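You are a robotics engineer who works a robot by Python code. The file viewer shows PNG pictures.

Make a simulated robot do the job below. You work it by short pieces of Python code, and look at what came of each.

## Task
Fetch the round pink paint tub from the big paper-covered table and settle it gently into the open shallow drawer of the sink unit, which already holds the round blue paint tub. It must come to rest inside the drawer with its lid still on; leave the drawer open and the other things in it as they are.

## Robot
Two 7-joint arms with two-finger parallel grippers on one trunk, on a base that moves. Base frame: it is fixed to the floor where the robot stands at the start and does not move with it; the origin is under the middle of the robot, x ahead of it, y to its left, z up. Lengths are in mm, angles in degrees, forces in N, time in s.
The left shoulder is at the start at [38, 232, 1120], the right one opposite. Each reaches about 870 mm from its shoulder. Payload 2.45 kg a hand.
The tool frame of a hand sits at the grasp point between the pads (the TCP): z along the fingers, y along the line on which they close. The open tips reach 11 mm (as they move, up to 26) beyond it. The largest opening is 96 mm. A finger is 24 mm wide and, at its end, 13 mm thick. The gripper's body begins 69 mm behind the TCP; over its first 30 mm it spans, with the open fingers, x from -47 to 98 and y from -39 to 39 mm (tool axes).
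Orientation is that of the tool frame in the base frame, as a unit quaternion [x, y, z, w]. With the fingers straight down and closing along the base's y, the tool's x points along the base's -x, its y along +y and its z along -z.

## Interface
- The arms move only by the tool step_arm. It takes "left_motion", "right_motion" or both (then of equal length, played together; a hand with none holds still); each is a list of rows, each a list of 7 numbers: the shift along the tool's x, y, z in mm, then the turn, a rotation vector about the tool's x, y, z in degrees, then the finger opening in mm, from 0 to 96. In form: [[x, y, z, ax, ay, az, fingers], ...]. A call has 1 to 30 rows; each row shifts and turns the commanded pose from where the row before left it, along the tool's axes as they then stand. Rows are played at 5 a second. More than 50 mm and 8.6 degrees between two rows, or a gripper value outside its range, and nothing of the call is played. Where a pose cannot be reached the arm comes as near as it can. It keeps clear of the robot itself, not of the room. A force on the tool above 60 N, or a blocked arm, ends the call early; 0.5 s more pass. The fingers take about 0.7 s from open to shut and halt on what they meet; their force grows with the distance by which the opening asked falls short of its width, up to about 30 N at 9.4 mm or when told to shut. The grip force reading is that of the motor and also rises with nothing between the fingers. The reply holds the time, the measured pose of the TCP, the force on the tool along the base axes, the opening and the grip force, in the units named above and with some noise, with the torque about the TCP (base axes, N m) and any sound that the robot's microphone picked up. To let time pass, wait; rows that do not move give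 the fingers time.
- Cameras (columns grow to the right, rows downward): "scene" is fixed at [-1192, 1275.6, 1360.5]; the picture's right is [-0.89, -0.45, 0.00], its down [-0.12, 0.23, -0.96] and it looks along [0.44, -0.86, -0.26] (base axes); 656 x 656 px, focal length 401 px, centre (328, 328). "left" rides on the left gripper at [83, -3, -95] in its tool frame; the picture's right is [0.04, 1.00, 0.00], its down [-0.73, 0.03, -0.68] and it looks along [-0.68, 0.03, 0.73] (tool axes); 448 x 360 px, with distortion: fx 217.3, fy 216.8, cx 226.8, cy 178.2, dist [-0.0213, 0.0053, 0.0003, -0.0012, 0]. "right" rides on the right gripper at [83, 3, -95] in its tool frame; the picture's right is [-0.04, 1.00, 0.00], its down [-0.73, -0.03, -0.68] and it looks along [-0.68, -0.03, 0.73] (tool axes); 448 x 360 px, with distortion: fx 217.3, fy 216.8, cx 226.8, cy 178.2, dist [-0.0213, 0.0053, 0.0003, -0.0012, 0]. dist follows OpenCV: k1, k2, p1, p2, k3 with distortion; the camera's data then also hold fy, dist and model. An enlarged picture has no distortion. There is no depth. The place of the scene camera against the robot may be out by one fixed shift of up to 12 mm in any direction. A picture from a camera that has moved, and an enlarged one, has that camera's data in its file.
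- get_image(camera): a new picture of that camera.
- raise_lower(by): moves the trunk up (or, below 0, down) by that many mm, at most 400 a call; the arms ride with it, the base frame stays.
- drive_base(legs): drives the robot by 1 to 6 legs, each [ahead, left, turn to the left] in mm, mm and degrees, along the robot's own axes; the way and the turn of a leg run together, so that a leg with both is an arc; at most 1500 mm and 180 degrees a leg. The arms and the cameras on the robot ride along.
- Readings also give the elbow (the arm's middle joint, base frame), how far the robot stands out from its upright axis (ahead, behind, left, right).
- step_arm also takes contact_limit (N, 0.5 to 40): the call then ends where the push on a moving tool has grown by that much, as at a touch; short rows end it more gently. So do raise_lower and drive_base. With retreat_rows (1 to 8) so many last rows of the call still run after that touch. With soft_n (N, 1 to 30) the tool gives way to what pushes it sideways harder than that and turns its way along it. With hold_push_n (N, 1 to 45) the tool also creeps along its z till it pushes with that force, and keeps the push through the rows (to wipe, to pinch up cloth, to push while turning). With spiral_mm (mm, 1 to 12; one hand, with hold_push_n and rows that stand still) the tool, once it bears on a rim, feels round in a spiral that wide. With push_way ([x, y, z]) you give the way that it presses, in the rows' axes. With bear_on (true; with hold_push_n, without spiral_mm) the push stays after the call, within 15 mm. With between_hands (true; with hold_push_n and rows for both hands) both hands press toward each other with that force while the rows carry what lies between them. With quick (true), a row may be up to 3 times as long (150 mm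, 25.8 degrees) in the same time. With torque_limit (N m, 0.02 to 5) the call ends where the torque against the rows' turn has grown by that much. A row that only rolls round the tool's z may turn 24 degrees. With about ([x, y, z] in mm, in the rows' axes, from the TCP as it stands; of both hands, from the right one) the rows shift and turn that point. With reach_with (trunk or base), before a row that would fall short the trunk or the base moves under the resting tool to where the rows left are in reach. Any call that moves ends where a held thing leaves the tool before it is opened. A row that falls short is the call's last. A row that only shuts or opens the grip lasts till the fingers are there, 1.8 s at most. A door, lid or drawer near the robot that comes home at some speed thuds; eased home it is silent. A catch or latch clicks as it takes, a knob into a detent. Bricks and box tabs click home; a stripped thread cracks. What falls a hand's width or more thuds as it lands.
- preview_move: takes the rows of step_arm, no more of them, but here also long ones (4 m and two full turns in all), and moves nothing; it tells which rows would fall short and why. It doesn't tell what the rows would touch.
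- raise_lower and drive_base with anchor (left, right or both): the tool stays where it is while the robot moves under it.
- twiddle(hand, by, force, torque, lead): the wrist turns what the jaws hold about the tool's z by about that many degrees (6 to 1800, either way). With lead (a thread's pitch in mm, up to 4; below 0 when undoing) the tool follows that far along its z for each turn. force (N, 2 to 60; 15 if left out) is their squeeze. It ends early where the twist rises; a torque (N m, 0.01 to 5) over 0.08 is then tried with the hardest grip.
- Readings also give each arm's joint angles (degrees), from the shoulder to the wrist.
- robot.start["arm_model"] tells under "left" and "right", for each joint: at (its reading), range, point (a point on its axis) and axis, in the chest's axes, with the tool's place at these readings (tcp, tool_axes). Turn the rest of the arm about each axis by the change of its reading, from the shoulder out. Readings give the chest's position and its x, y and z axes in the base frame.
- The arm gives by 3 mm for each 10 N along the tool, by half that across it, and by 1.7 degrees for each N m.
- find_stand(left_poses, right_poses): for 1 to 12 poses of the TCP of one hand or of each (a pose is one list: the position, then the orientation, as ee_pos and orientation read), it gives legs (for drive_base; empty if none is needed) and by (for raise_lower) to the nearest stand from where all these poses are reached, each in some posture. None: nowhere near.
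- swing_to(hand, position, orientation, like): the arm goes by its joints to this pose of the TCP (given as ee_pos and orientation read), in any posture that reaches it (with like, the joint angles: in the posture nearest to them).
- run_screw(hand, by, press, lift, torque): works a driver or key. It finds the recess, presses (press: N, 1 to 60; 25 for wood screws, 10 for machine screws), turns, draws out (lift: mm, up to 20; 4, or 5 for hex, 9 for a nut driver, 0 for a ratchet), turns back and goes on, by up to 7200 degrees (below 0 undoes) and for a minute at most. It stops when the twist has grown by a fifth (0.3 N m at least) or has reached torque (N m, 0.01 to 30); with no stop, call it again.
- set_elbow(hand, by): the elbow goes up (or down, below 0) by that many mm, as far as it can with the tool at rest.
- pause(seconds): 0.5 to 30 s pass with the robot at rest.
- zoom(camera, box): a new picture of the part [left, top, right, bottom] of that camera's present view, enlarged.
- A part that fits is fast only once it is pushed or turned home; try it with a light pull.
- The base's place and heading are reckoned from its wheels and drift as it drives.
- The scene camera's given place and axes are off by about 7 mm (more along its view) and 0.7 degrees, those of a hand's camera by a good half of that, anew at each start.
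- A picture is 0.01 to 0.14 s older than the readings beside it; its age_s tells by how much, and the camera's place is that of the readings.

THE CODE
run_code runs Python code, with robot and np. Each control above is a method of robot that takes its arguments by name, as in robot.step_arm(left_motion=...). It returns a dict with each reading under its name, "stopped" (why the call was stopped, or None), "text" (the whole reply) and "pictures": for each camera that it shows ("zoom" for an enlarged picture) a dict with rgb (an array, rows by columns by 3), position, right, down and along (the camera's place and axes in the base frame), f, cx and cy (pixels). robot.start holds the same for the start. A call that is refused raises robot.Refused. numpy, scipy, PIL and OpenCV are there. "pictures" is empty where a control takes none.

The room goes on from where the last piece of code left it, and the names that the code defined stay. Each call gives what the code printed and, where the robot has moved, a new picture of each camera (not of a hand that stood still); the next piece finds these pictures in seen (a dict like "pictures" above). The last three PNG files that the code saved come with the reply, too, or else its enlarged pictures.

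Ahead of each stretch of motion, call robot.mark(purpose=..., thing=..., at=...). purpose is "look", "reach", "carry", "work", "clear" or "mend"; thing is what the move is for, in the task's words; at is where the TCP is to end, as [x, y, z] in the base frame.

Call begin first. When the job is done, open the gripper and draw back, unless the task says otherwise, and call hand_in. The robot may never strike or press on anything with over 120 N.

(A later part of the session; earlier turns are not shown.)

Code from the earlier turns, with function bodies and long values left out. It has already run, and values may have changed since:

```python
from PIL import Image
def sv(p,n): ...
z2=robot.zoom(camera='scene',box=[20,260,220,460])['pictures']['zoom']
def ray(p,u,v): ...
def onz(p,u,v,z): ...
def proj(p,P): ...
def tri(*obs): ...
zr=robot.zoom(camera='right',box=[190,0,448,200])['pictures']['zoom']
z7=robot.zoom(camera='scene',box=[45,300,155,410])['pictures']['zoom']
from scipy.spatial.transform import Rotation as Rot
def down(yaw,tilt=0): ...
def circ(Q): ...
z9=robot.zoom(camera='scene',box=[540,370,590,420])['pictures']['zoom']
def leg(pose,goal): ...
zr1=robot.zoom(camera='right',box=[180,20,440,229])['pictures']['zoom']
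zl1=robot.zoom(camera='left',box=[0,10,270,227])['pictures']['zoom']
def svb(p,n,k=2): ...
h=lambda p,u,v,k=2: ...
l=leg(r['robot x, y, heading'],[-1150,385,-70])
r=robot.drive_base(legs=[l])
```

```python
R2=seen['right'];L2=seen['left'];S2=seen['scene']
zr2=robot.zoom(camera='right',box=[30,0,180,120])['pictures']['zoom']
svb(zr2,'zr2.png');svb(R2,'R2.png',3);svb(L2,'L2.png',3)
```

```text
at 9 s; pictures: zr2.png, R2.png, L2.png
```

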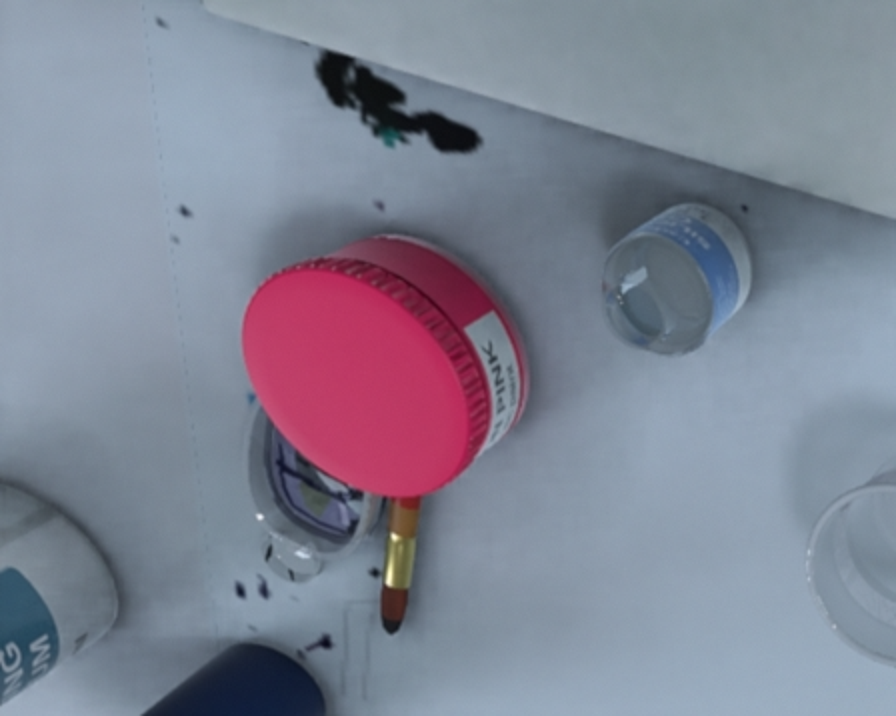

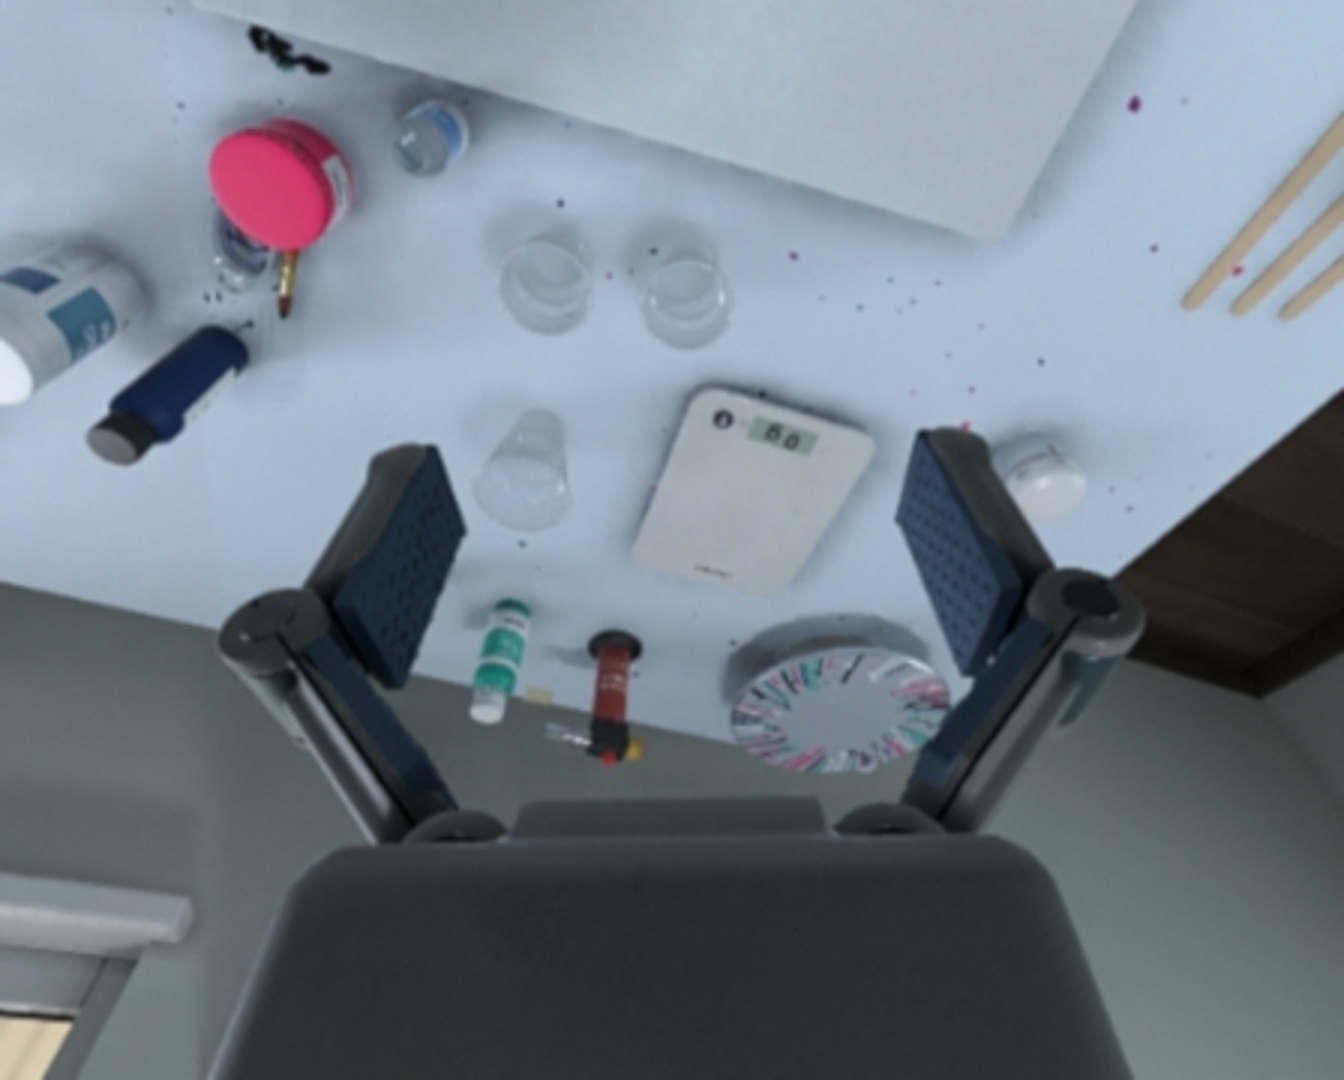

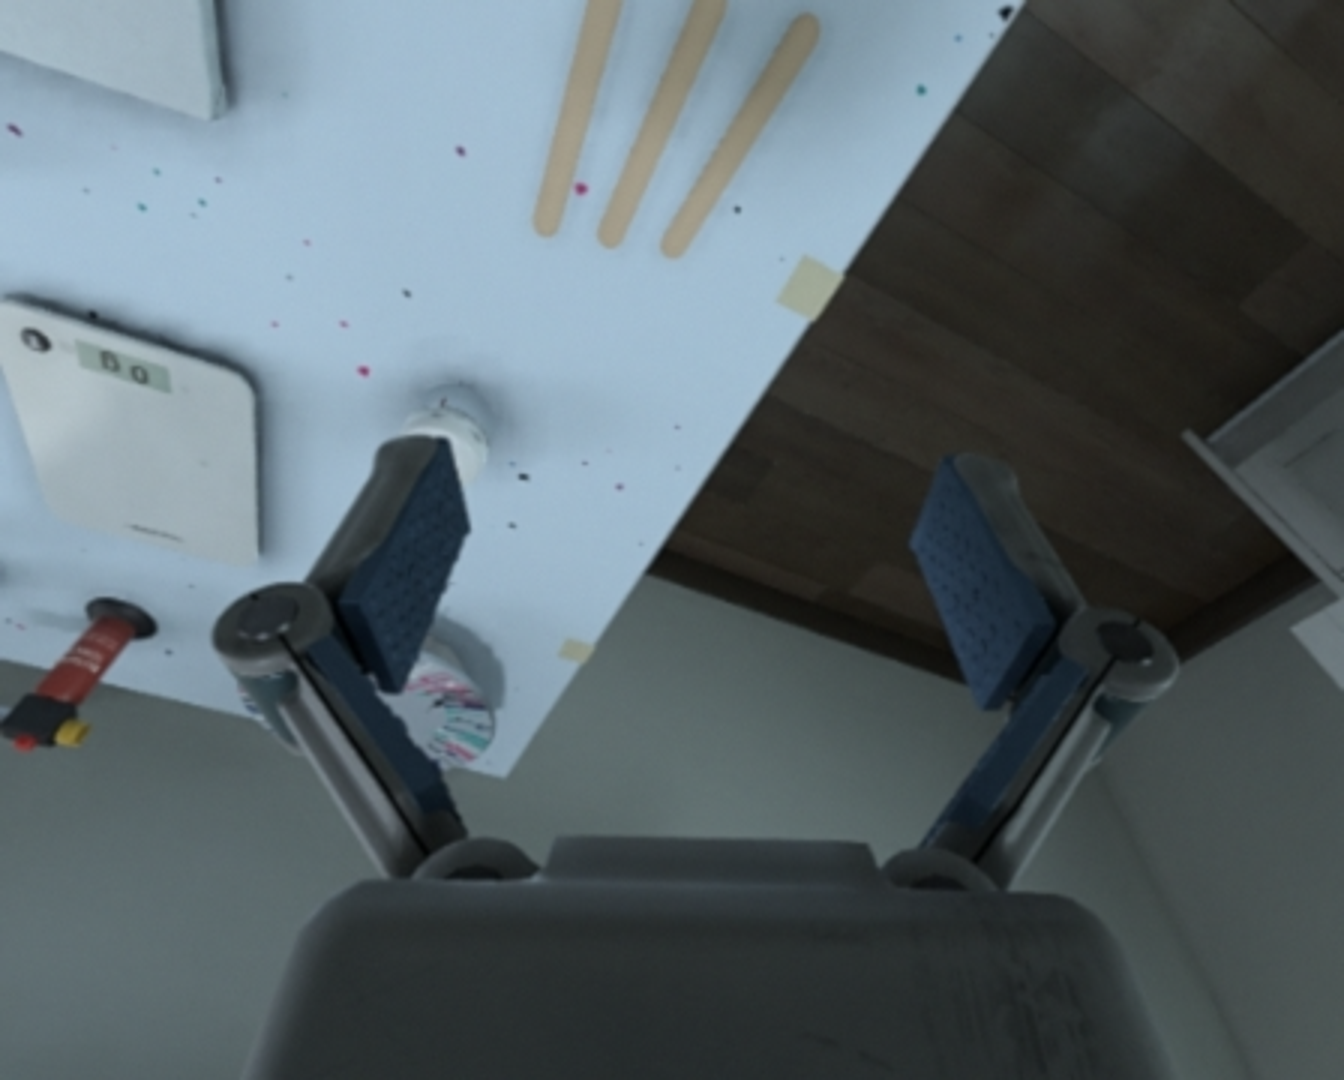

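```python
for a,b in (((1238,270),(581,189)),((1154,248),(461,151)),((794,256),(13,130)),((1041,361),(407,293)),((860,307),(142,207)),((1130,509),(619,487)),((1187,303),(546,229))):
    print(tri(h(R2,*a,3),h(L2,*b,3)))
print('pink top',tri(h(zr2,356,383),(z9,324,257)))
lid=[(244,335),(262,288),(315,269),(380,290),(440,350),(469,420),(455,472),(400,497),(330,476),(268,412)]
for z in (770,780,790,800):
    print(z,circ([onz(*h(zr2,u,v),z) for u,v in lid]))
for z in (720,730,740):
    print(z,'base',circ([onz(*h(zr2,u,v),z) for u,v in ((385,235),(440,250),(490,292),(522,345),(528,390),(518,420))]),'oil',onz(*h(zr2,698,262),z),'pot',onz(*h(zr2,325,480),z),'brush',onz(*h(zr2,392,630),z),onz(*h(zr2,405,500),z),'bottle',onz(*h(R2,218,355,3),z),'jar',onz(*h(R2,95,295,3),z))
def pose(r,hand='right'): return np.array(r[hand+'_ee_pos'],float),Rot.from_quat(r[hand+'_orientation'])
def rows_from(P,Rs,g):
    out=[]
    for i in range(1,len(P)):
        d=Rs[i-1].inv().apply(P[i]-P[i-1]); a=(Rs[i-1].inv()*Rs[i]).as_rotvec(degrees=True)
        out.append([float(x) for x in (*d,*a,g[i-1] if hasattr(g,'__len__') else g)])
    return out
def path(p0,R0_,pts,R1_,g,n,ease=True):
    # Bezier through control points, eased, turning on the way
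    from math import comb
    C=np.array([p0]+[np.array(p,float) for p in pts]); m=len(C)-1
    tt=np.linspace(0,1,400); B=sum(comb(m,k)*((1-tt)**(m-k)*tt**k)[:,None]*C[k] for k in range(m+1))
    s=np.r_[0,np.cumsum(np.linalg.norm(np.diff(B,axis=0),axis=1))]
    u=np.linspace(0,1,n+1); e=0.35*u+0.65*(3*u*u-2*u**3) if ease else u
    P=np.array([np.interp(e*s[-1],s,B[:,k]) for k in range(3)]).T
    rv=(R0_.inv()*R1_).as_rotvec(); Rs=[R0_*Rot.from_rotvec(rv*x) for x in e]
    return rows_from(P,Rs,g)
p,Rr=pose(r)
rows=path(p,Rr,[[-1335,-250,1000],[-1335,-260,755]],down(-100),96,20)
print(robot.preview_move(right_motion=rows)['text'])
```

```text
(array([-688.5,  -41.6,  735.4]), [0.9, 0.9])
(array([-763. ,  -48.1,  736. ]), [1.1, 1.1])
(array([-1016.7,  -134.7,   738.1]), [0.7, 0.7])
(array([-784.1, -152. ,  735.9]), [0.7, 0.7])
(array([-951. , -155.9,  736.7]), [0.6, 0.6])
(array([-590.4, -263. ,  735. ]), [0.4, 0.4])
(array([-703.4,  -74.7,  733.1]), [1.0, 1.0])
pink top (array([-1338.6,  -166.1,   821.3]), [7.4, 7.4])
770 (array([-1371.2,  -191.9]), np.float64(69.9), 0.33)
780 (array([-1366.4,  -187.7]), np.float64(68.4), 0.32)
790 (array([-1361.5,  -183.4]), np.float64(66.9), 0.31)
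800 (array([-1356.7,  -179.1]), np.float64(65.4), 0.31)
720 base (array([-1370. ,  -190.8]), np.float64(70.3), 0.2) oil [-1276.3  -133.4   720. ] pot [-1411.9  -252.2   720. ] brush [-1393.1  -310.1   720. ] [-1382.7  -251.    720. ] bottle [-1451.7  -363.2   720. ] jar [-1539.5  -334.5   720. ]
730 base (array([-1365.6,  -187. ]), np.float64(68.9), 0.2) oil [-1273.8  -130.7   730. ] pot [-1406.8  -247.2   730. ] brush [-1388.3  -303.9   730. ] [-1378.1  -246.    730. ] bottle [-1445.8  -356.    730. ] jar [-1531.8  -327.8   730. ]
740 base (array([-1361.2,  -183.1]), np.float64(67.6), 0.19) oil [-1271.3  -127.9   740. ] pot [-1401.6  -242.1   740. ] brush [-1383.5  -297.8   740. ] [-1373.5  -241.    740. ] bottle [-1439.8  -348.8   740. ] jar [-1524.2  -321.2   740. ]
every row is in reach
at 9 s; pictures: scene
```

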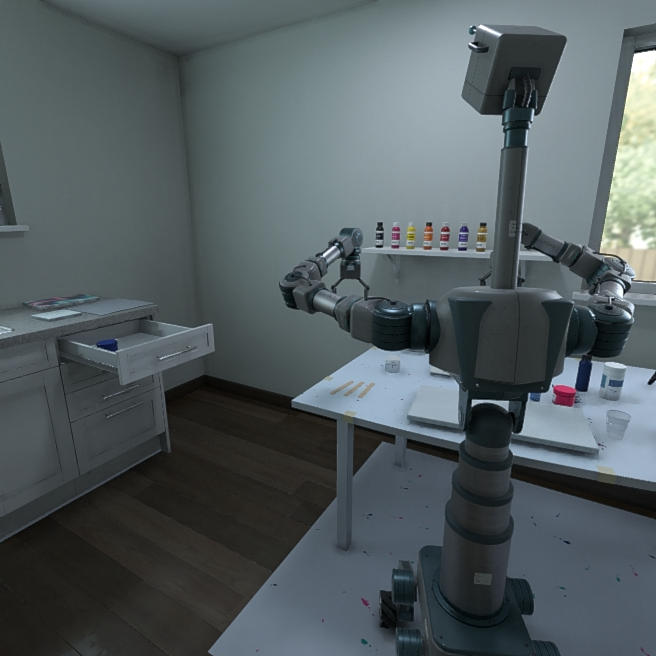

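```python
robot.mark(purpose='reach',thing='round pink paint tub',at=[-1363,-185,765])
p,Rr=pose(r)
rows=path(p,Rr,[[-1363,-185,1030],[-1363,-185,855]],down(-100),96,14)
r=robot.step_arm(right_motion=rows); print(r['text'])
zr3=robot.zoom(camera='right',box=[125,20,325,180])['pictures']['zoom']; svb(zr3,'zr3.png')
```

```text
t: 12.7
left_ee_pos: [-643.9, 13.7, 1093.4]
left_orientation: [0.576, 0.817, 0.001, -0.001]
left_ft_force: [0.0, 0.2, 0.3]
left_torque: [-0.02, 0.02, 0.02]
left_gripper_width: 96.1
left_grasp_force: 0.0
left_joint angles: [104.1, 54.1, -72.0, 88.1, 95.0, -115.4, 36.0]
left_elbow: [-592.6, 299.5, 1165.0]
right_ee_pos: [-1365.3, -185.3, 855.7]
right_orientation: [0.766, 0.643, 0.002, -0.001]
right_ft_force: [0.5, -0.4, -0.6]
right_torque: [-0.02, -0.02, 0.01]
right_gripper_width: 95.8
right_grasp_force: 0.1
right_joint angles: [91.8, 71.0, -95.3, 105.2, -93.2, 82.3, -116.1]
right_elbow: [-1603.9, 28.3, 1111.6]
right joints allow a turn about the tool's z of: [280.0, -50.0]
trunk travel left (down, up): [-289.0, 278.0]
robot x, y, heading: [-1144.3, 377.1, -70.6]
stands out: [565.0, 300.0, 568.0, 616.0]
chest position: [-1138.0, 356.6, 1119.9]
chest axes: [[0.3331, -0.9386, -0.09], [0.9424, 0.3344, 0.0003], [0.0298, -0.0849, 0.9959]]
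at 13 s; pictures: scene, right, zr3.png
```

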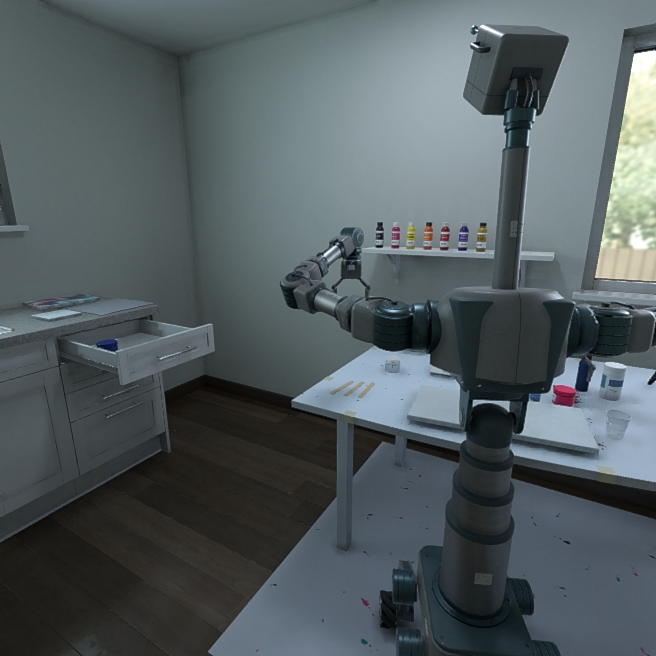

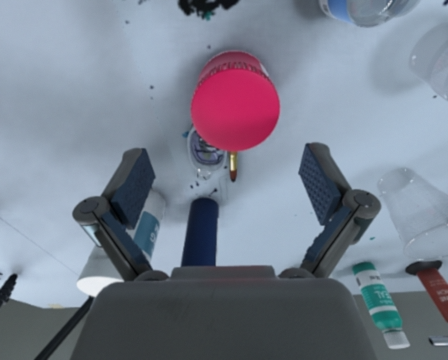

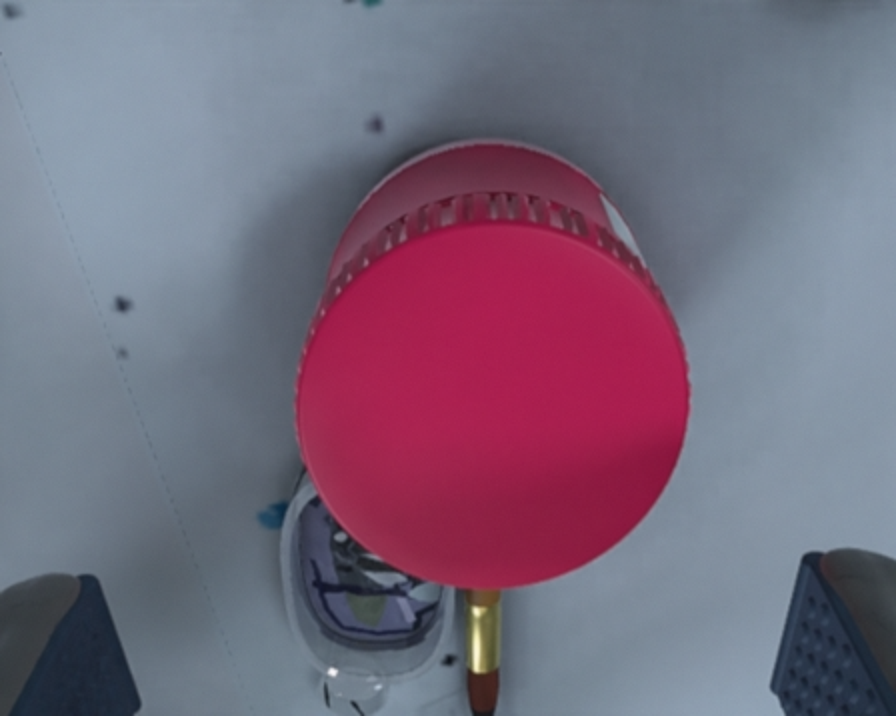

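```python
lid3=[(300,400),(315,340),(360,274),(420,236),(495,222),(570,237),(635,277),(675,335),(687,400),(668,480),(610,552),(490,589),(380,558),(318,490)]
for z in (775,780,785,790,795):
    print(z,circ([onz(*h(zr3,u,v),z) for u,v in lid3]),circ([onz(*h(zr2,u,v),z) for u,v in lid]))
print('spots',tri(h(zr3,375,124),h(zr2,379,205)),tri(h(zr3,123,304),h(zr2,185,211)),tri(h(zr3,450,660),h(zr2,374,572)))
for z in (732,736,740): print(z,circ([onz(*h(zr3,u,v),z) for u,v in ((358,207),(385,177),(430,150),(490,139),(550,152),(598,185))]))
p,Rr=pose(r)
for s in (-1,1): print('tip',[proj(zr3,p+Rr.apply([x,48*s,11]))*2 for x in (12,-12)])
```

```text
775 (array([-1357.9,  -191.9]), np.float64(76.5), 0.21) (array([-1368.8,  -189.8]), np.float64(69.2), 0.32)
780 (array([-1357.6,  -189.4]), np.float64(74.3), 0.2) (array([-1366.4,  -187.7]), np.float64(68.4), 0.32)
785 (array([-1357.2,  -187. ]), np.float64(72.1), 0.2) (array([-1364. ,  -185.5]), np.float64(67.7), 0.32)
790 (array([-1356.9,  -184.5]), np.float64(70.0), 0.19) (array([-1361.5,  -183.4]), np.float64(66.9), 0.31)
795 (array([-1356.6,  -182. ]), np.float64(67.8), 0.18) (array([-1359.1,  -181.2]), np.float64(66.2), 0.31)
spots (array([-1369.9,  -140.8,   745.8]), [0.2, 0.2]) (array([-1430.6,  -161.4,   746. ]), [0.2, 0.2]) (array([-1383.9,  -269.6,   747.9]), [0.1, 0.1])
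732 (array([-1357.4,  -185.6]), np.float64(71.2), 0.03)
736 (array([-1357.2,  -184.1]), np.float64(69.9), 0.03)
740 (array([-1357. ,  -182.7]), np.float64(68.6), 0.03)
tip [array([ 83.8, 566. ]), array([131.8, 698.5])]
tip [array([806.4, 543.1]), array([772.4, 680.8])]
at 13 s; pictures: none, as the robot has not moved
```

```python
robot.mark(purpose='reach',thing='round pink paint tub',at=[-1357,-181,774])
p,Rr=pose(r)
rows=path(p,Rr,[[-1356.8,-181,835],[-1356.8,-181,774]],down(-100),96,6)
rows+= [[0,0,0,0,0,0,72],[0,0,0,0,0,0,58],[0,0,0,0,0,0,58],[0,0,0,0,0,0,58]]
r=robot.step_arm(right_motion=rows); print(r['text'])
za=robot.zoom(camera='scene',box=[520,340,610,430])['pictures']['zoom']; sv(za,'za.png')
```

```text
t: 15.8
left_ee_pos: [-643.9, 13.7, 1093.3]
left_orientation: [0.576, 0.817, 0.001, -0.001]
left_ft_force: [-0.1, 0.9, -0.3]
left_mean force: [-0.05, 0.03, -0.25]
left_torque: [0.02, -0.01, -0.01]
left_gripper_width: 96.1
left_grasp_force: 0.0
left_joint angles: [104.1, 54.1, -72.0, 88.1, 95.0, -115.4, 36.0]
left_elbow: [-592.6, 299.5, 1165.0]
right_ee_pos: [-1356.7, -181.9, 774.1]
right_orientation: [0.765, 0.644, -0.003, -0.001]
right_ft_force: [0.3, -0.8, -0.5]
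right_mean force: [0.13, 0.13, 0.02]
right_torque: [0.0, 0.03, -0.01]
right_gripper_width: 64.4
right_grasp_force: 18.9
right_joint angles: [85.3, 67.3, -100.9, 102.2, -98.6, 71.7, -113.8]
right_elbow: [-1586.7, 14.5, 1087.0]
right joints allow a turn about the tool's z of: [280.0, -50.0]
trunk travel left (down, up): [-289.0, 278.0]
robot x, y, heading: [-1144.3, 377.1, -70.6]
stands out: [565.0, 301.0, 568.0, 609.0]
chest position: [-1137.9, 356.5, 1120.0]
chest axes: [[0.3331, -0.9386, -0.0899], [0.9424, 0.3344, 0.0003], [0.0298, -0.0849, 0.9959]]
at 16 s; pictures: scene, right, za.png
```

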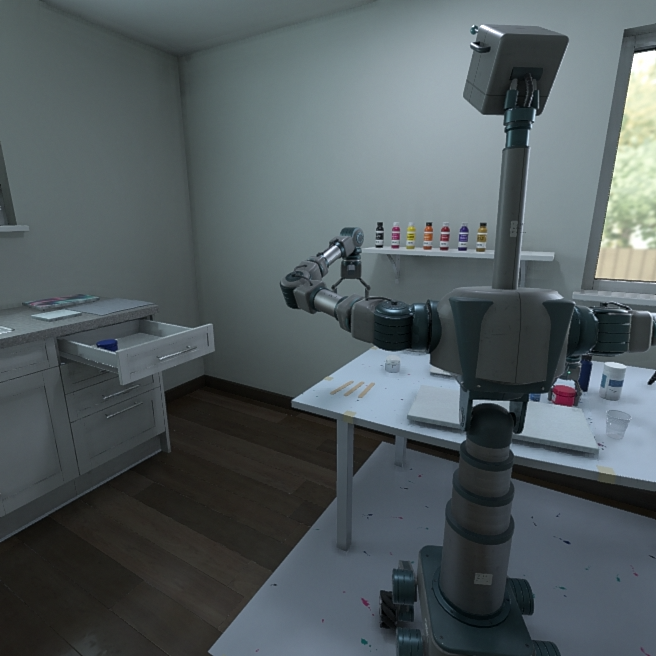

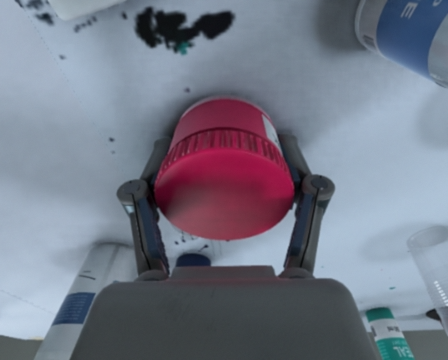

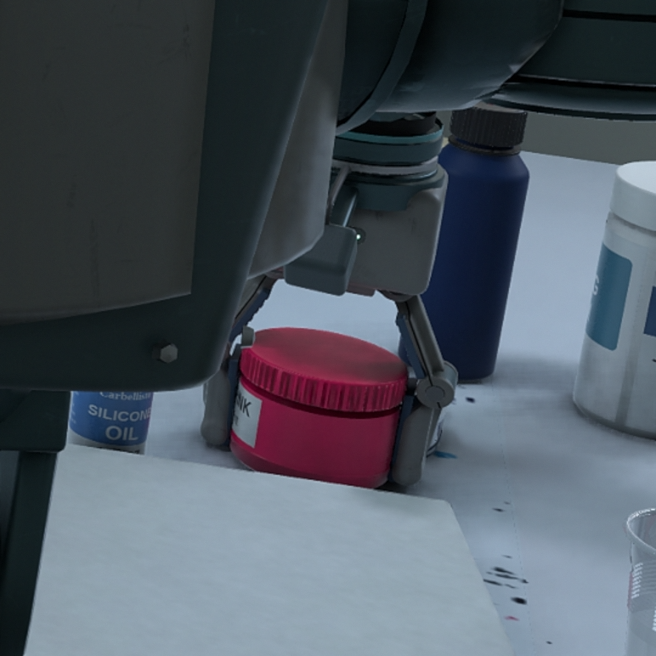

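```python
G=seen['right']; grasp=r
def w(r,x,y,z):
    X,Y,H=r['robot x, y, heading']; return np.array([X,Y,0])+Rot.from_euler('z',H,degrees=True).apply([x,y,z])
goal=w(r,490,-230,1000)
robot.mark(purpose='carry',thing='round pink paint tub',at=goal.tolist())
p,Rr=pose(r)
rows=path(p,Rr,[p+[0,0,140],p+[10,3,226],goal],down(-73),58,14)
r=robot.step_arm(right_motion=rows); print(r['text'])
```

```text
t: 19.2
left_ee_pos: [-643.6, 13.6, 1094.7]
left_orientation: [0.576, 0.817, 0.0, -0.001]
left_ft_force: [0.3, -0.5, -0.1]
left_torque: [0.01, 0.02, 0.0]
left_gripper_width: 96.1
left_grasp_force: 0.0
left_joint angles: [104.1, 54.2, -72.1, 88.2, 95.0, -115.3, 36.0]
left_elbow: [-593.9, 302.4, 1165.5]
right_ee_pos: [-1198.2, -160.5, 999.8]
right_orientation: [0.597, 0.802, -0.001, 0.004]
right_ft_force: [-0.2, -0.4, -1.1]
right_torque: [-0.01, 0.0, 0.02]
right_gripper_width: 64.4
right_grasp_force: 18.6
right_joint angles: [105.6, 49.3, -89.2, 104.0, -81.4, 96.4, -121.8]
right_elbow: [-1495.4, -42.7, 1168.2]
right joints allow a turn about the tool's z of: [310.0, -50.0]
trunk travel left (down, up): [-289.0, 278.0]
robot x, y, heading: [-1144.3, 377.1, -70.6]
stands out: [565.0, 301.0, 569.0, 541.0]
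chest position: [-1138.0, 356.8, 1120.8]
chest axes: [[0.3331, -0.9386, -0.0899], [0.9424, 0.3344, -0.0004], [0.0304, -0.0846, 0.996]]
at 19 s; pictures: scene, right
```

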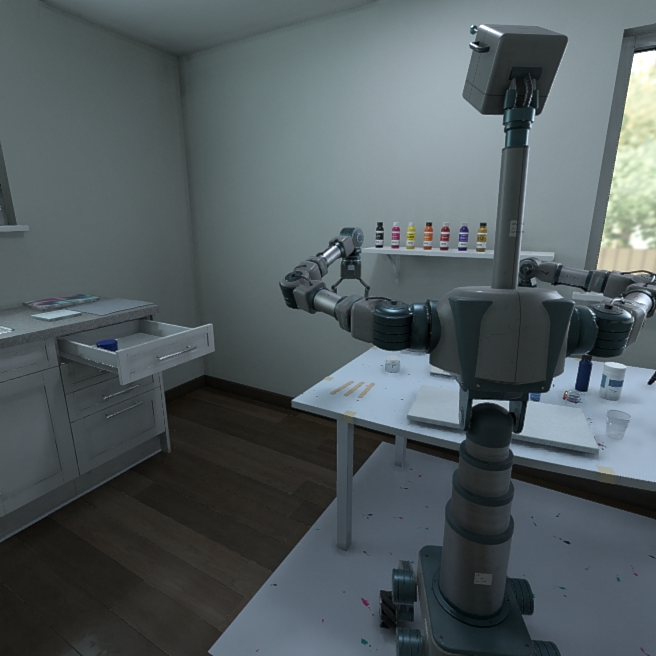

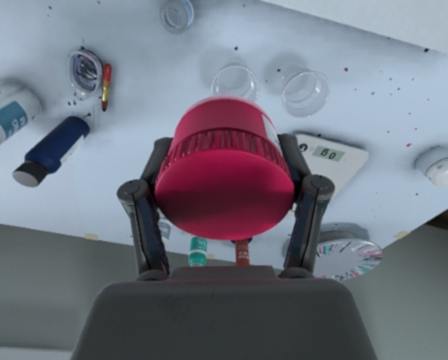

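```python
robot.mark(purpose='carry',thing='round pink paint tub',at=[470,30,1000])
a=[-430,520,-48]; b=[-20,260,0]
legs=[leg(r['robot x, y, heading'],a),leg(a,b)]; print(legs)
r=robot.drive_base(legs=legs); print(r['text'])
```

```text
[[243.38264377733856, 691.623985458194, 22.599999999999994], [494.6437956873664, -72.87219939487811, 48.00000000000001]]
t: 26.0
left_ee_pos: [473.0, 634.7, 1094.4]
left_orientation: [-0.009, 1.0, -0.001, -0.001]
left_ft_force: [0.2, -0.2, 0.4]
left_torque: [-0.01, 0.01, 0.02]
left_gripper_width: 96.1
left_grasp_force: 0.0
left_joint angles: [104.0, 54.2, -72.1, 88.2, 95.0, -115.3, 36.0]
left_elbow: [213.2, 773.7, 1165.6]
right_ee_pos: [460.6, 52.3, 999.3]
right_orientation: [0.016, 1.0, 0.001, 0.002]
right_ft_force: [1.2, -1.0, -1.3]
right_torque: [-0.01, -0.02, 0.0]
right_gripper_width: 64.4
right_grasp_force: 18.5
right_joint angles: [105.7, 49.3, -89.2, 104.1, -81.3, 96.4, -121.8]
right_elbow: [255.4, -193.9, 1169.4]
trunk travel left (down, up): [-289.0, 278.0]
robot x, y, heading: [-35.0, 276.4, 0.9]
stands out: [566.0, 308.0, 569.0, 541.0]
chest position: [-10.0, 276.9, 1121.1]
chest axes: [[0.9958, 0.0166, -0.0904], [-0.0167, 0.9999, -0.0004], [0.0904, 0.0019, 0.9959]]
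at 26 s; pictures: scene, right, left
```

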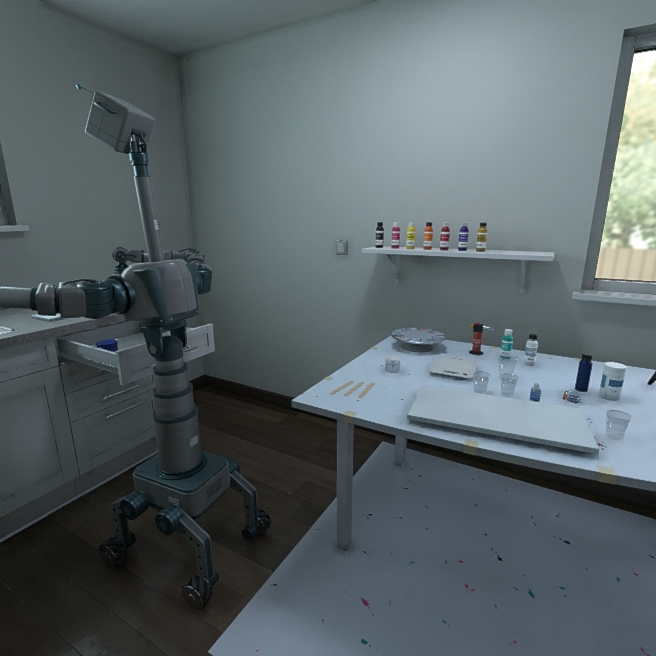

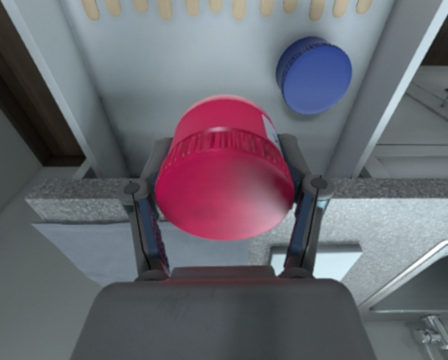

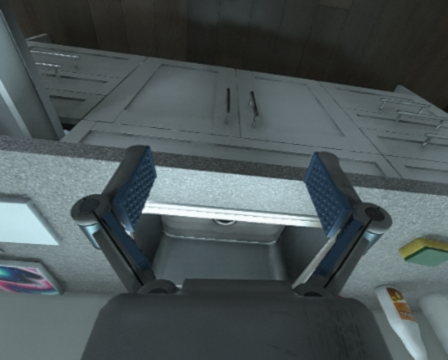

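```python
R4=seen['right']; svb(R4,'R4.png',3)
for z in (760,770):
    print(z,'sticks',[onz(R4,u,v,z) for u,v in ((95,19),(166,20),(239,20),(315,19),(361,13))])
for z in (810,820,830):
    print(z,'blue',circ([onz(R4,u,v,z) for u,v in ((283,88),(295,60),(325,47),(352,70),(338,102),(305,114))]))
print('counter',[onz(R4,u,v,909) for u,v in ((26,197),(100,198),(360,198),(447,200))])
print('walls',[onz(R4,u,v,848) for u,v in ((12,0),(100,175),(432,0),(355,175))])
```

```text
760 sticks [array([ 403.6, -109.6,  760. ]), array([411.7, -20.9, 760. ]), array([418.5,  70.7, 760. ]), array([423.9, 166.3, 760. ]), array([421.3, 222.4, 760. ])]
770 sticks [array([ 402.9, -104.6,  770. ]), array([410.7, -18.6, 770. ]), array([417.3,  70.3, 770. ]), array([422.5, 163. , 770. ]), array([420. , 217.5, 770. ])]
810 blue (array([486.4, 165.5]), np.float64(85.3), 0.64)
820 blue (array([482.6, 161.6]), np.float64(82.3), 0.61)
830 blue (array([478.8, 157.8]), np.float64(79.3), 0.59)
counter [array([ 564.7, -213.7,  909. ]), array([ 573.5, -119. ,  909. ]), array([598.6, 213.9, 909. ]), array([611.7, 331.9, 909. ])]
walls [array([ 377.9, -132.2,  848. ]), array([ 586.6, -152.3,  848. ]), array([404.5, 239.3, 848. ]), array([615.7, 239. , 848. ])]
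at 26 s; pictures: R4.png
```

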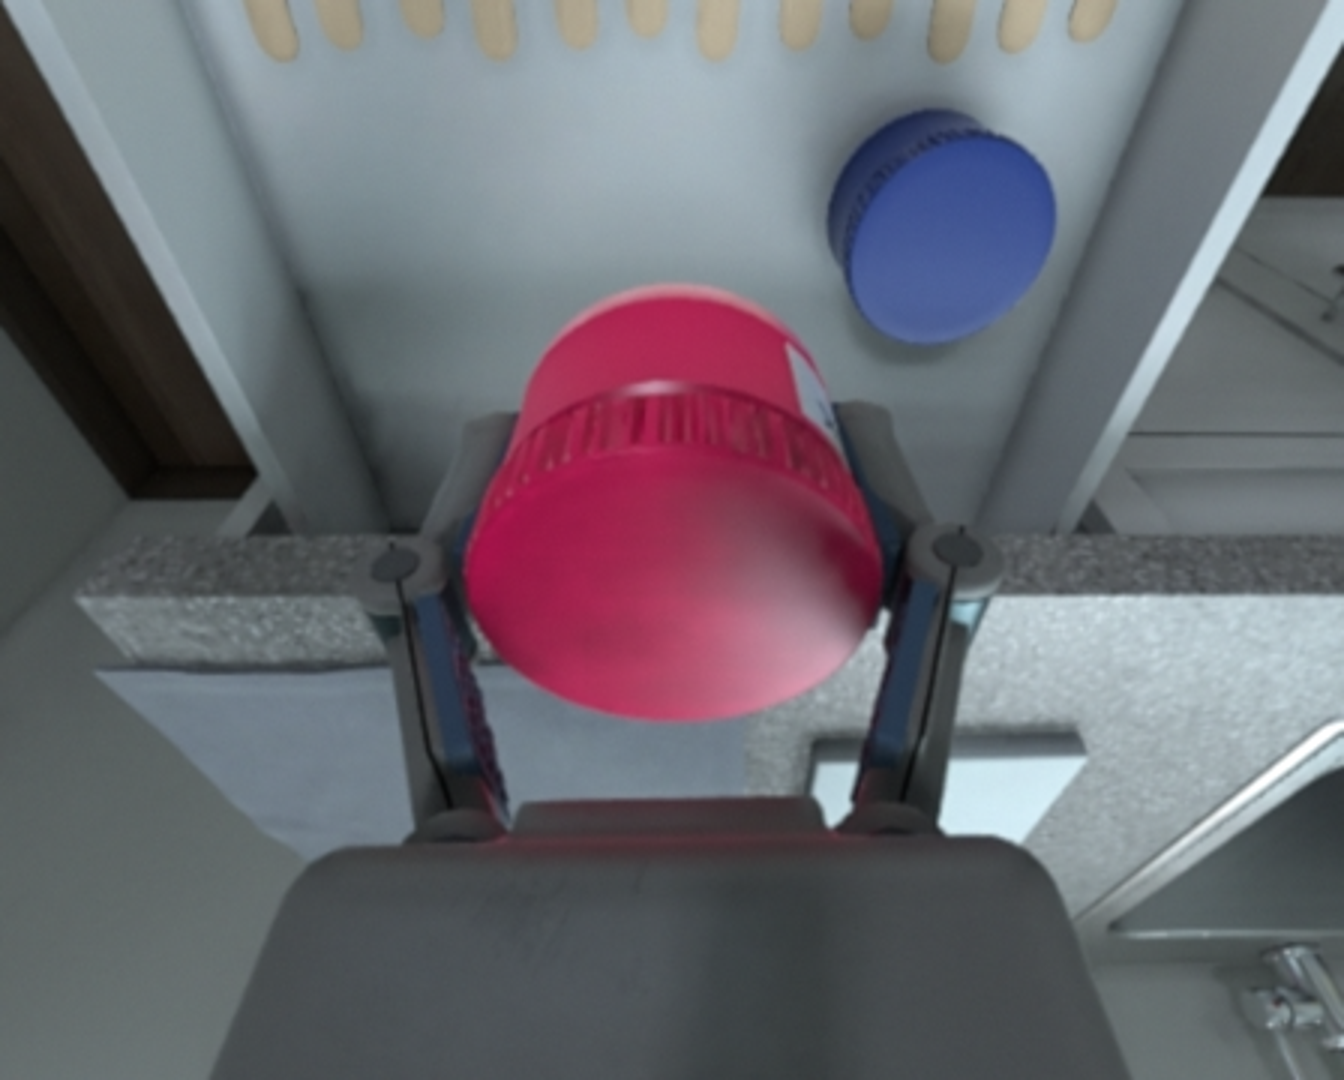

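```python
robot.mark(purpose='carry',thing='round pink paint tub',at=[488,10,792])
p,Rr=pose(r)
full=path(p,Rr,[[488,10,930],[488,10,778]],down(-4),58,12)
print(robot.preview_move(right_motion=full)['text'])
rows=path(p,Rr,[[488,10,930],[488,10,822]],down(-4),58,10)
r=robot.step_arm(right_motion=rows); print(r['text'])
```

```text
every row is in reach
t: 29.1
left_ee_pos: [472.5, 634.5, 1094.8]
left_orientation: [-0.009, 1.0, -0.001, -0.001]
left_ft_force: [0.1, -0.3, -0.3]
left_torque: [0.02, -0.01, -0.01]
left_gripper_width: 96.1
left_grasp_force: 0.0
left_joint angles: [104.1, 54.2, -72.0, 88.2, 95.0, -115.4, 36.0]
left_elbow: [216.4, 775.6, 1164.4]
right_ee_pos: [489.2, 7.5, 822.7]
right_orientation: [0.034, 0.999, 0.0, 0.002]
right_ft_force: [0.7, -0.9, -1.1]
right_torque: [-0.02, -0.03, -0.01]
right_gripper_width: 64.4
right_grasp_force: 18.0
right_joint angles: [89.6, 50.9, -97.0, 96.9, -95.2, 79.1, -128.4]
right_elbow: [251.3, -202.7, 1093.7]
right joints allow a turn about the tool's z of: [300.0, -40.0]
trunk travel left (down, up): [-289.0, 278.0]
robot x, y, heading: [-35.0, 276.4, 0.8]
stands out: [570.0, 308.0, 569.0, 551.0]
chest position: [-10.5, 276.7, 1120.7]
chest axes: [[0.9958, 0.0165, -0.0903], [-0.0165, 0.9999, -0.0003], [0.0902, 0.0017, 0.9959]]
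at 29 s; pictures: scene, right
```

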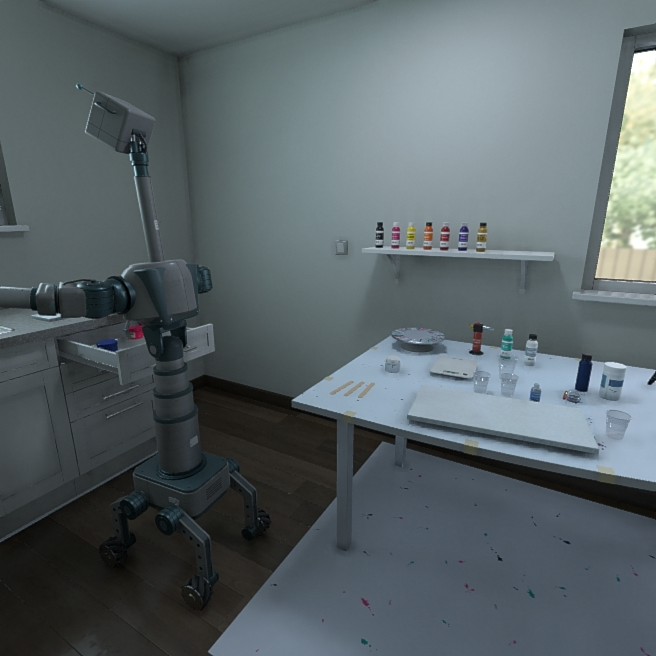

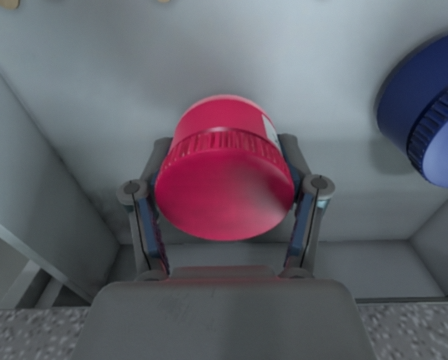

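```python
R5=seen['right']; svb(R5,'R5.png',3)
print(tri(h(R4,287,62,3),(R5,13,9)),tri(h(R4,498,60,3),(R5,166,2)))
print(tri(h(R4,303,291,3),(R5,63,160)))
zb=robot.zoom(camera='scene',box=[80,290,190,400])['pictures']['zoom']; sv(zb,'zb.png')
```

```text
(array([ 405.5, -112.8,  754.2]), [0.1, 0.1]) (array([412.9, -23. , 746.4]), [1.5, 1.5])
(array([ 498.8, -134.7,  776.7]), [5.5, 5.5])
at 29 s; pictures: R5.png, zb.png
```

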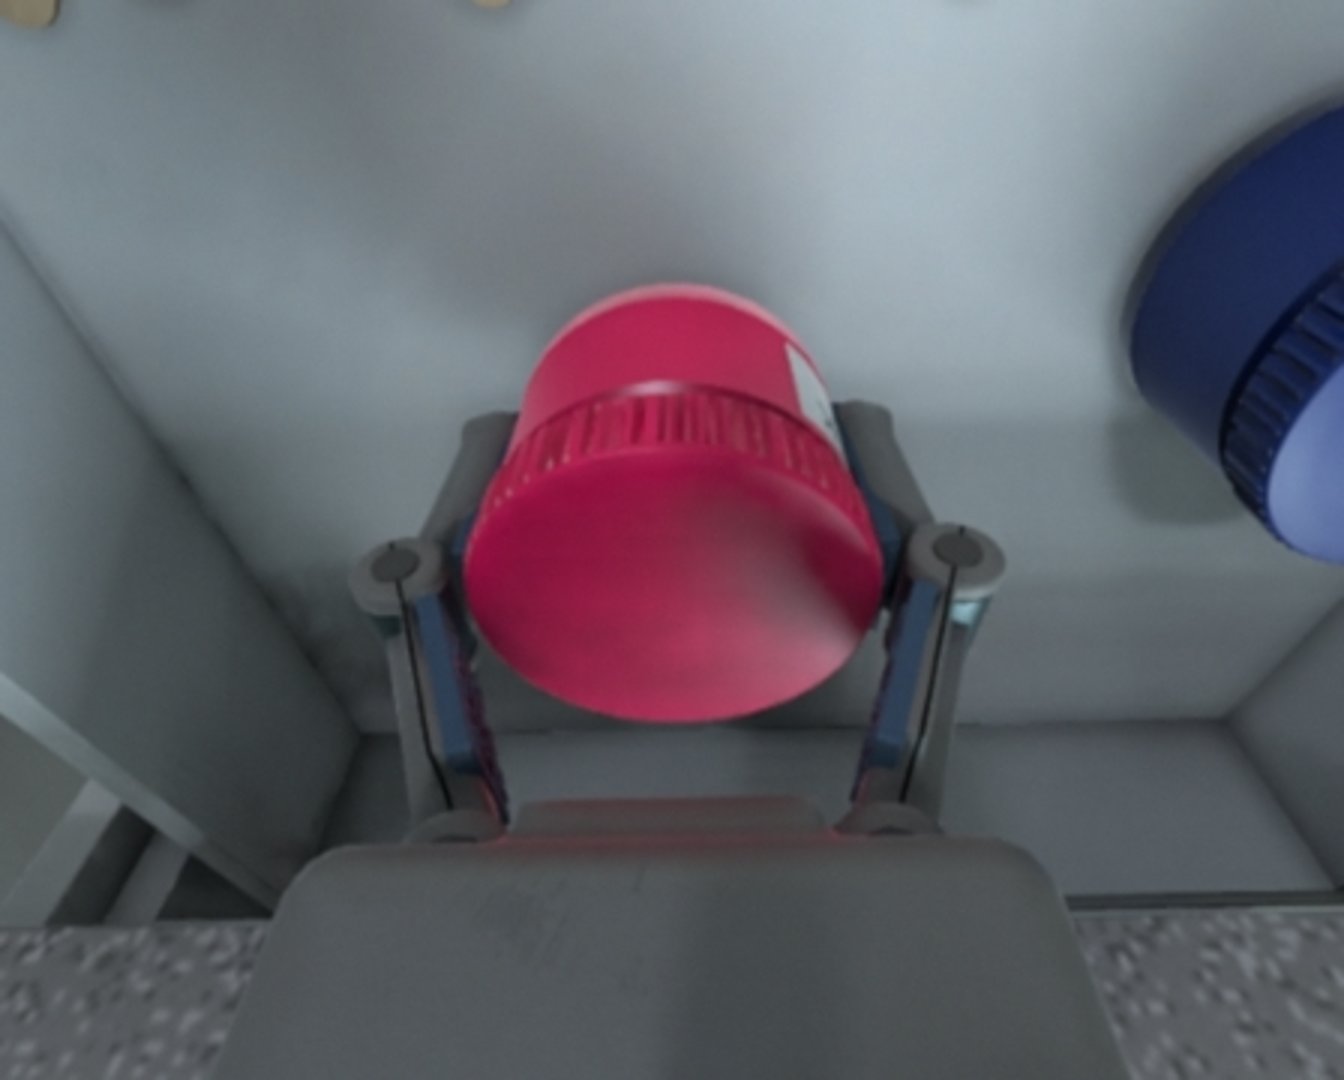

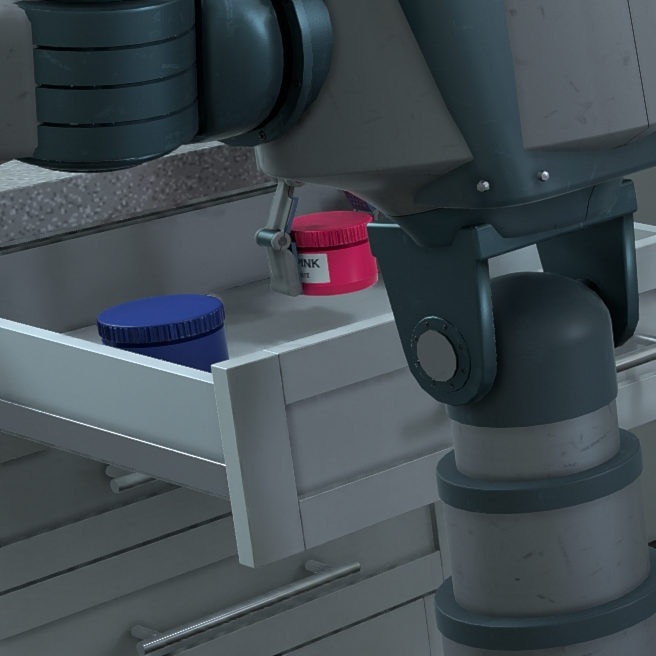

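```python
robot.mark(purpose='carry',thing='round pink paint tub',at=[489,8,781])
rows=[[0,0,d,0,0,0,58] for d in [5,5,5,5,4,3,2.5,2]+[1.5]*17]
r=robot.step_arm(right_motion=rows,contact_limit=2.5); print(r['stopped']); print(r['text'])
zb=robot.zoom(camera='scene',box=[80,290,190,400])['pictures']['zoom']; sv(zb,'zb.png')
```

```text
stopped in row 16 (right hand): the force on the tool changed by as much as was asked; the commanded pose now lies on the row's line, as far along as the tool got
t: 32.8
left_ee_pos: [472.5, 634.5, 1094.7]
left_orientation: [-0.009, 1.0, -0.001, -0.001]
left_ft_force: [0.3, -0.6, 1.1]
left_torque: [-0.01, -0.01, 0.01]
left_gripper_width: 96.1
left_grasp_force: 0.1
left_joint angles: [104.1, 54.2, -72.0, 88.2, 95.0, -115.4, 36.0]
left_elbow: [216.4, 775.6, 1164.4]
right_ee_pos: [488.7, 8.0, 785.3]
right_orientation: [0.034, 0.999, 0.0, 0.002]
right_ft_force: [0.1, -0.4, -1.5]
right_torque: [0.01, -0.01, -0.02]
right_gripper_width: 64.4
right_grasp_force: 18.6
right_joint angles: [85.7, 49.7, -98.0, 94.6, -97.9, 75.2, -128.7]
right_elbow: [254.3, -196.7, 1076.2]
right joints allow a turn about the tool's z of: [300.0, -40.0]
trunk travel left (down, up): [-289.0, 278.0]
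robot x, y, heading: [-35.1, 276.4, 0.8]
stands out: [570.0, 308.0, 569.0, 547.0]
chest position: [-10.0, 274.9, 1120.4]
chest axes: [[0.9958, 0.0165, -0.0902], [-0.0166, 0.9999, -0.0003], [0.0902, 0.0018, 0.9959]]
stopped in row 16 (right hand): the force on the tool changed by as much as was asked; the commanded pose now lies on the row's line, as far along as the tool got
at 33 s; pictures: scene, right, zb.png
```

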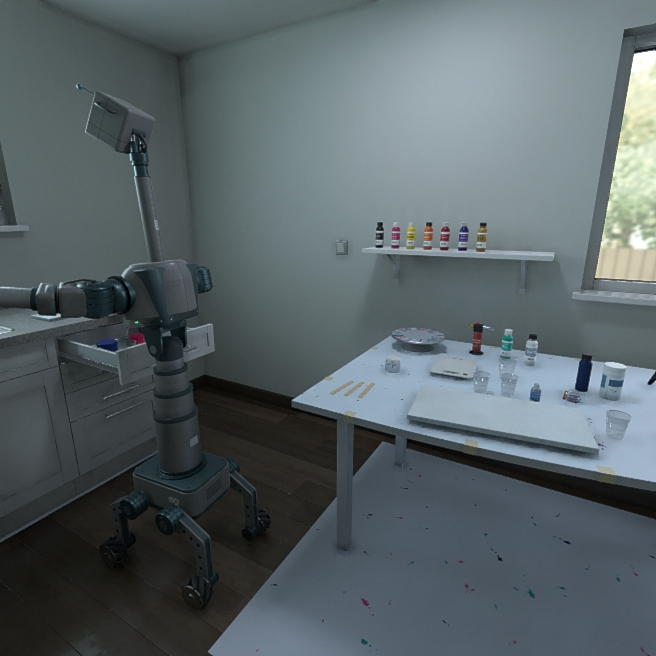

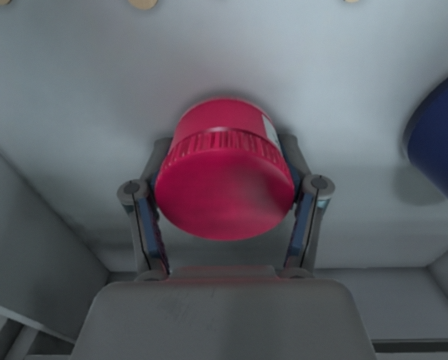

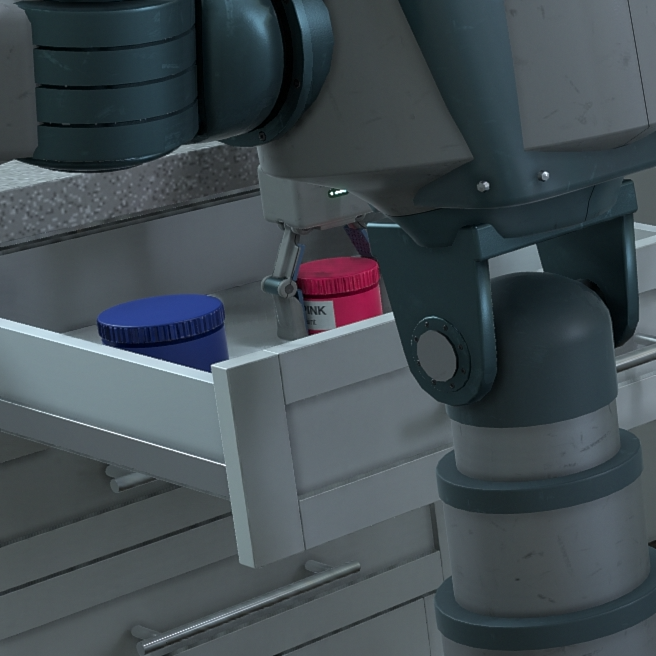

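```python
r=robot.step_arm(right_motion=[[0,0,1,0,0,0,58],[0,0,0.8,0,0,0,58]]+[[0,0,0,0,0,0,58]]*3)
print(r['right_ee_pos'],r['right_mean force'],r['right_ft_force'])
if r['right_mean force'][2]>-0.5:
    robot.mark(purpose='clear',thing='round pink paint tub',at=[440,5,1010])
    p,Rr=pose(r)
    rows=[[0,0,0,0,0,0,70],[0,0,0,0,0,0,92]]+path(p,Rr,[p+[0,0,150],[440,5,1010]],Rr,96,10)
    r=robot.step_arm(right_motion=rows); print(r['text'])
    zb=robot.zoom(camera='scene',box=[80,290,190,400])['pictures']['zoom']; sv(zb,'zb.png')
    zc=robot.zoom(camera='scene',box=[280,280,656,656])['pictures']['zoom']; sv(zc,'zc.png')
    zd=robot.zoom(camera='right',box=[100,0,400,240])['pictures']['zoom']; svb(zd,'zd.png')
```

```text
[488.8, 8.4, 785.3] [-0.94, -0.56, 3.4] [-0.2, 0.0, 4.7]
t: 37.6
left_ee_pos: [471.0, 635.1, 1093.4]
left_orientation: [-0.009, 1.0, -0.001, -0.001]
left_ft_force: [-0.8, -0.4, -0.4]
left_torque: [0.03, 0.03, 0.0]
left_gripper_width: 96.1
left_grasp_force: 0.0
left_joint angles: [104.1, 54.2, -72.1, 88.1, 95.0, -115.3, 36.0]
left_elbow: [216.4, 775.6, 1164.4]
right_ee_pos: [437.9, 5.3, 1007.1]
right_orientation: [0.035, 0.999, 0.001, 0.004]
right_ft_force: [-0.3, 0.9, 0.5]
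right_torque: [0.05, 0.02, 0.01]
right_gripper_width: 96.0
right_grasp_force: 0.0
right_joint angles: [105.6, 57.3, -87.4, 108.3, -81.3, 98.7, -123.3]
right_elbow: [219.4, -226.0, 1159.6]
right joints allow a turn about the tool's z of: [300.0, -40.0]
trunk travel left (down, up): [-289.0, 278.0]
robot x, y, heading: [-35.1, 276.4, 0.8]
stands out: [565.0, 308.0, 568.0, 574.0]
chest position: [-10.3, 274.9, 1120.6]
chest axes: [[0.9958, 0.0165, -0.0898], [-0.0166, 0.9999, -0.0003], [0.0897, 0.0018, 0.996]]
at 38 s; pictures: scene, right, zb.png, zc.png, zd.png
```

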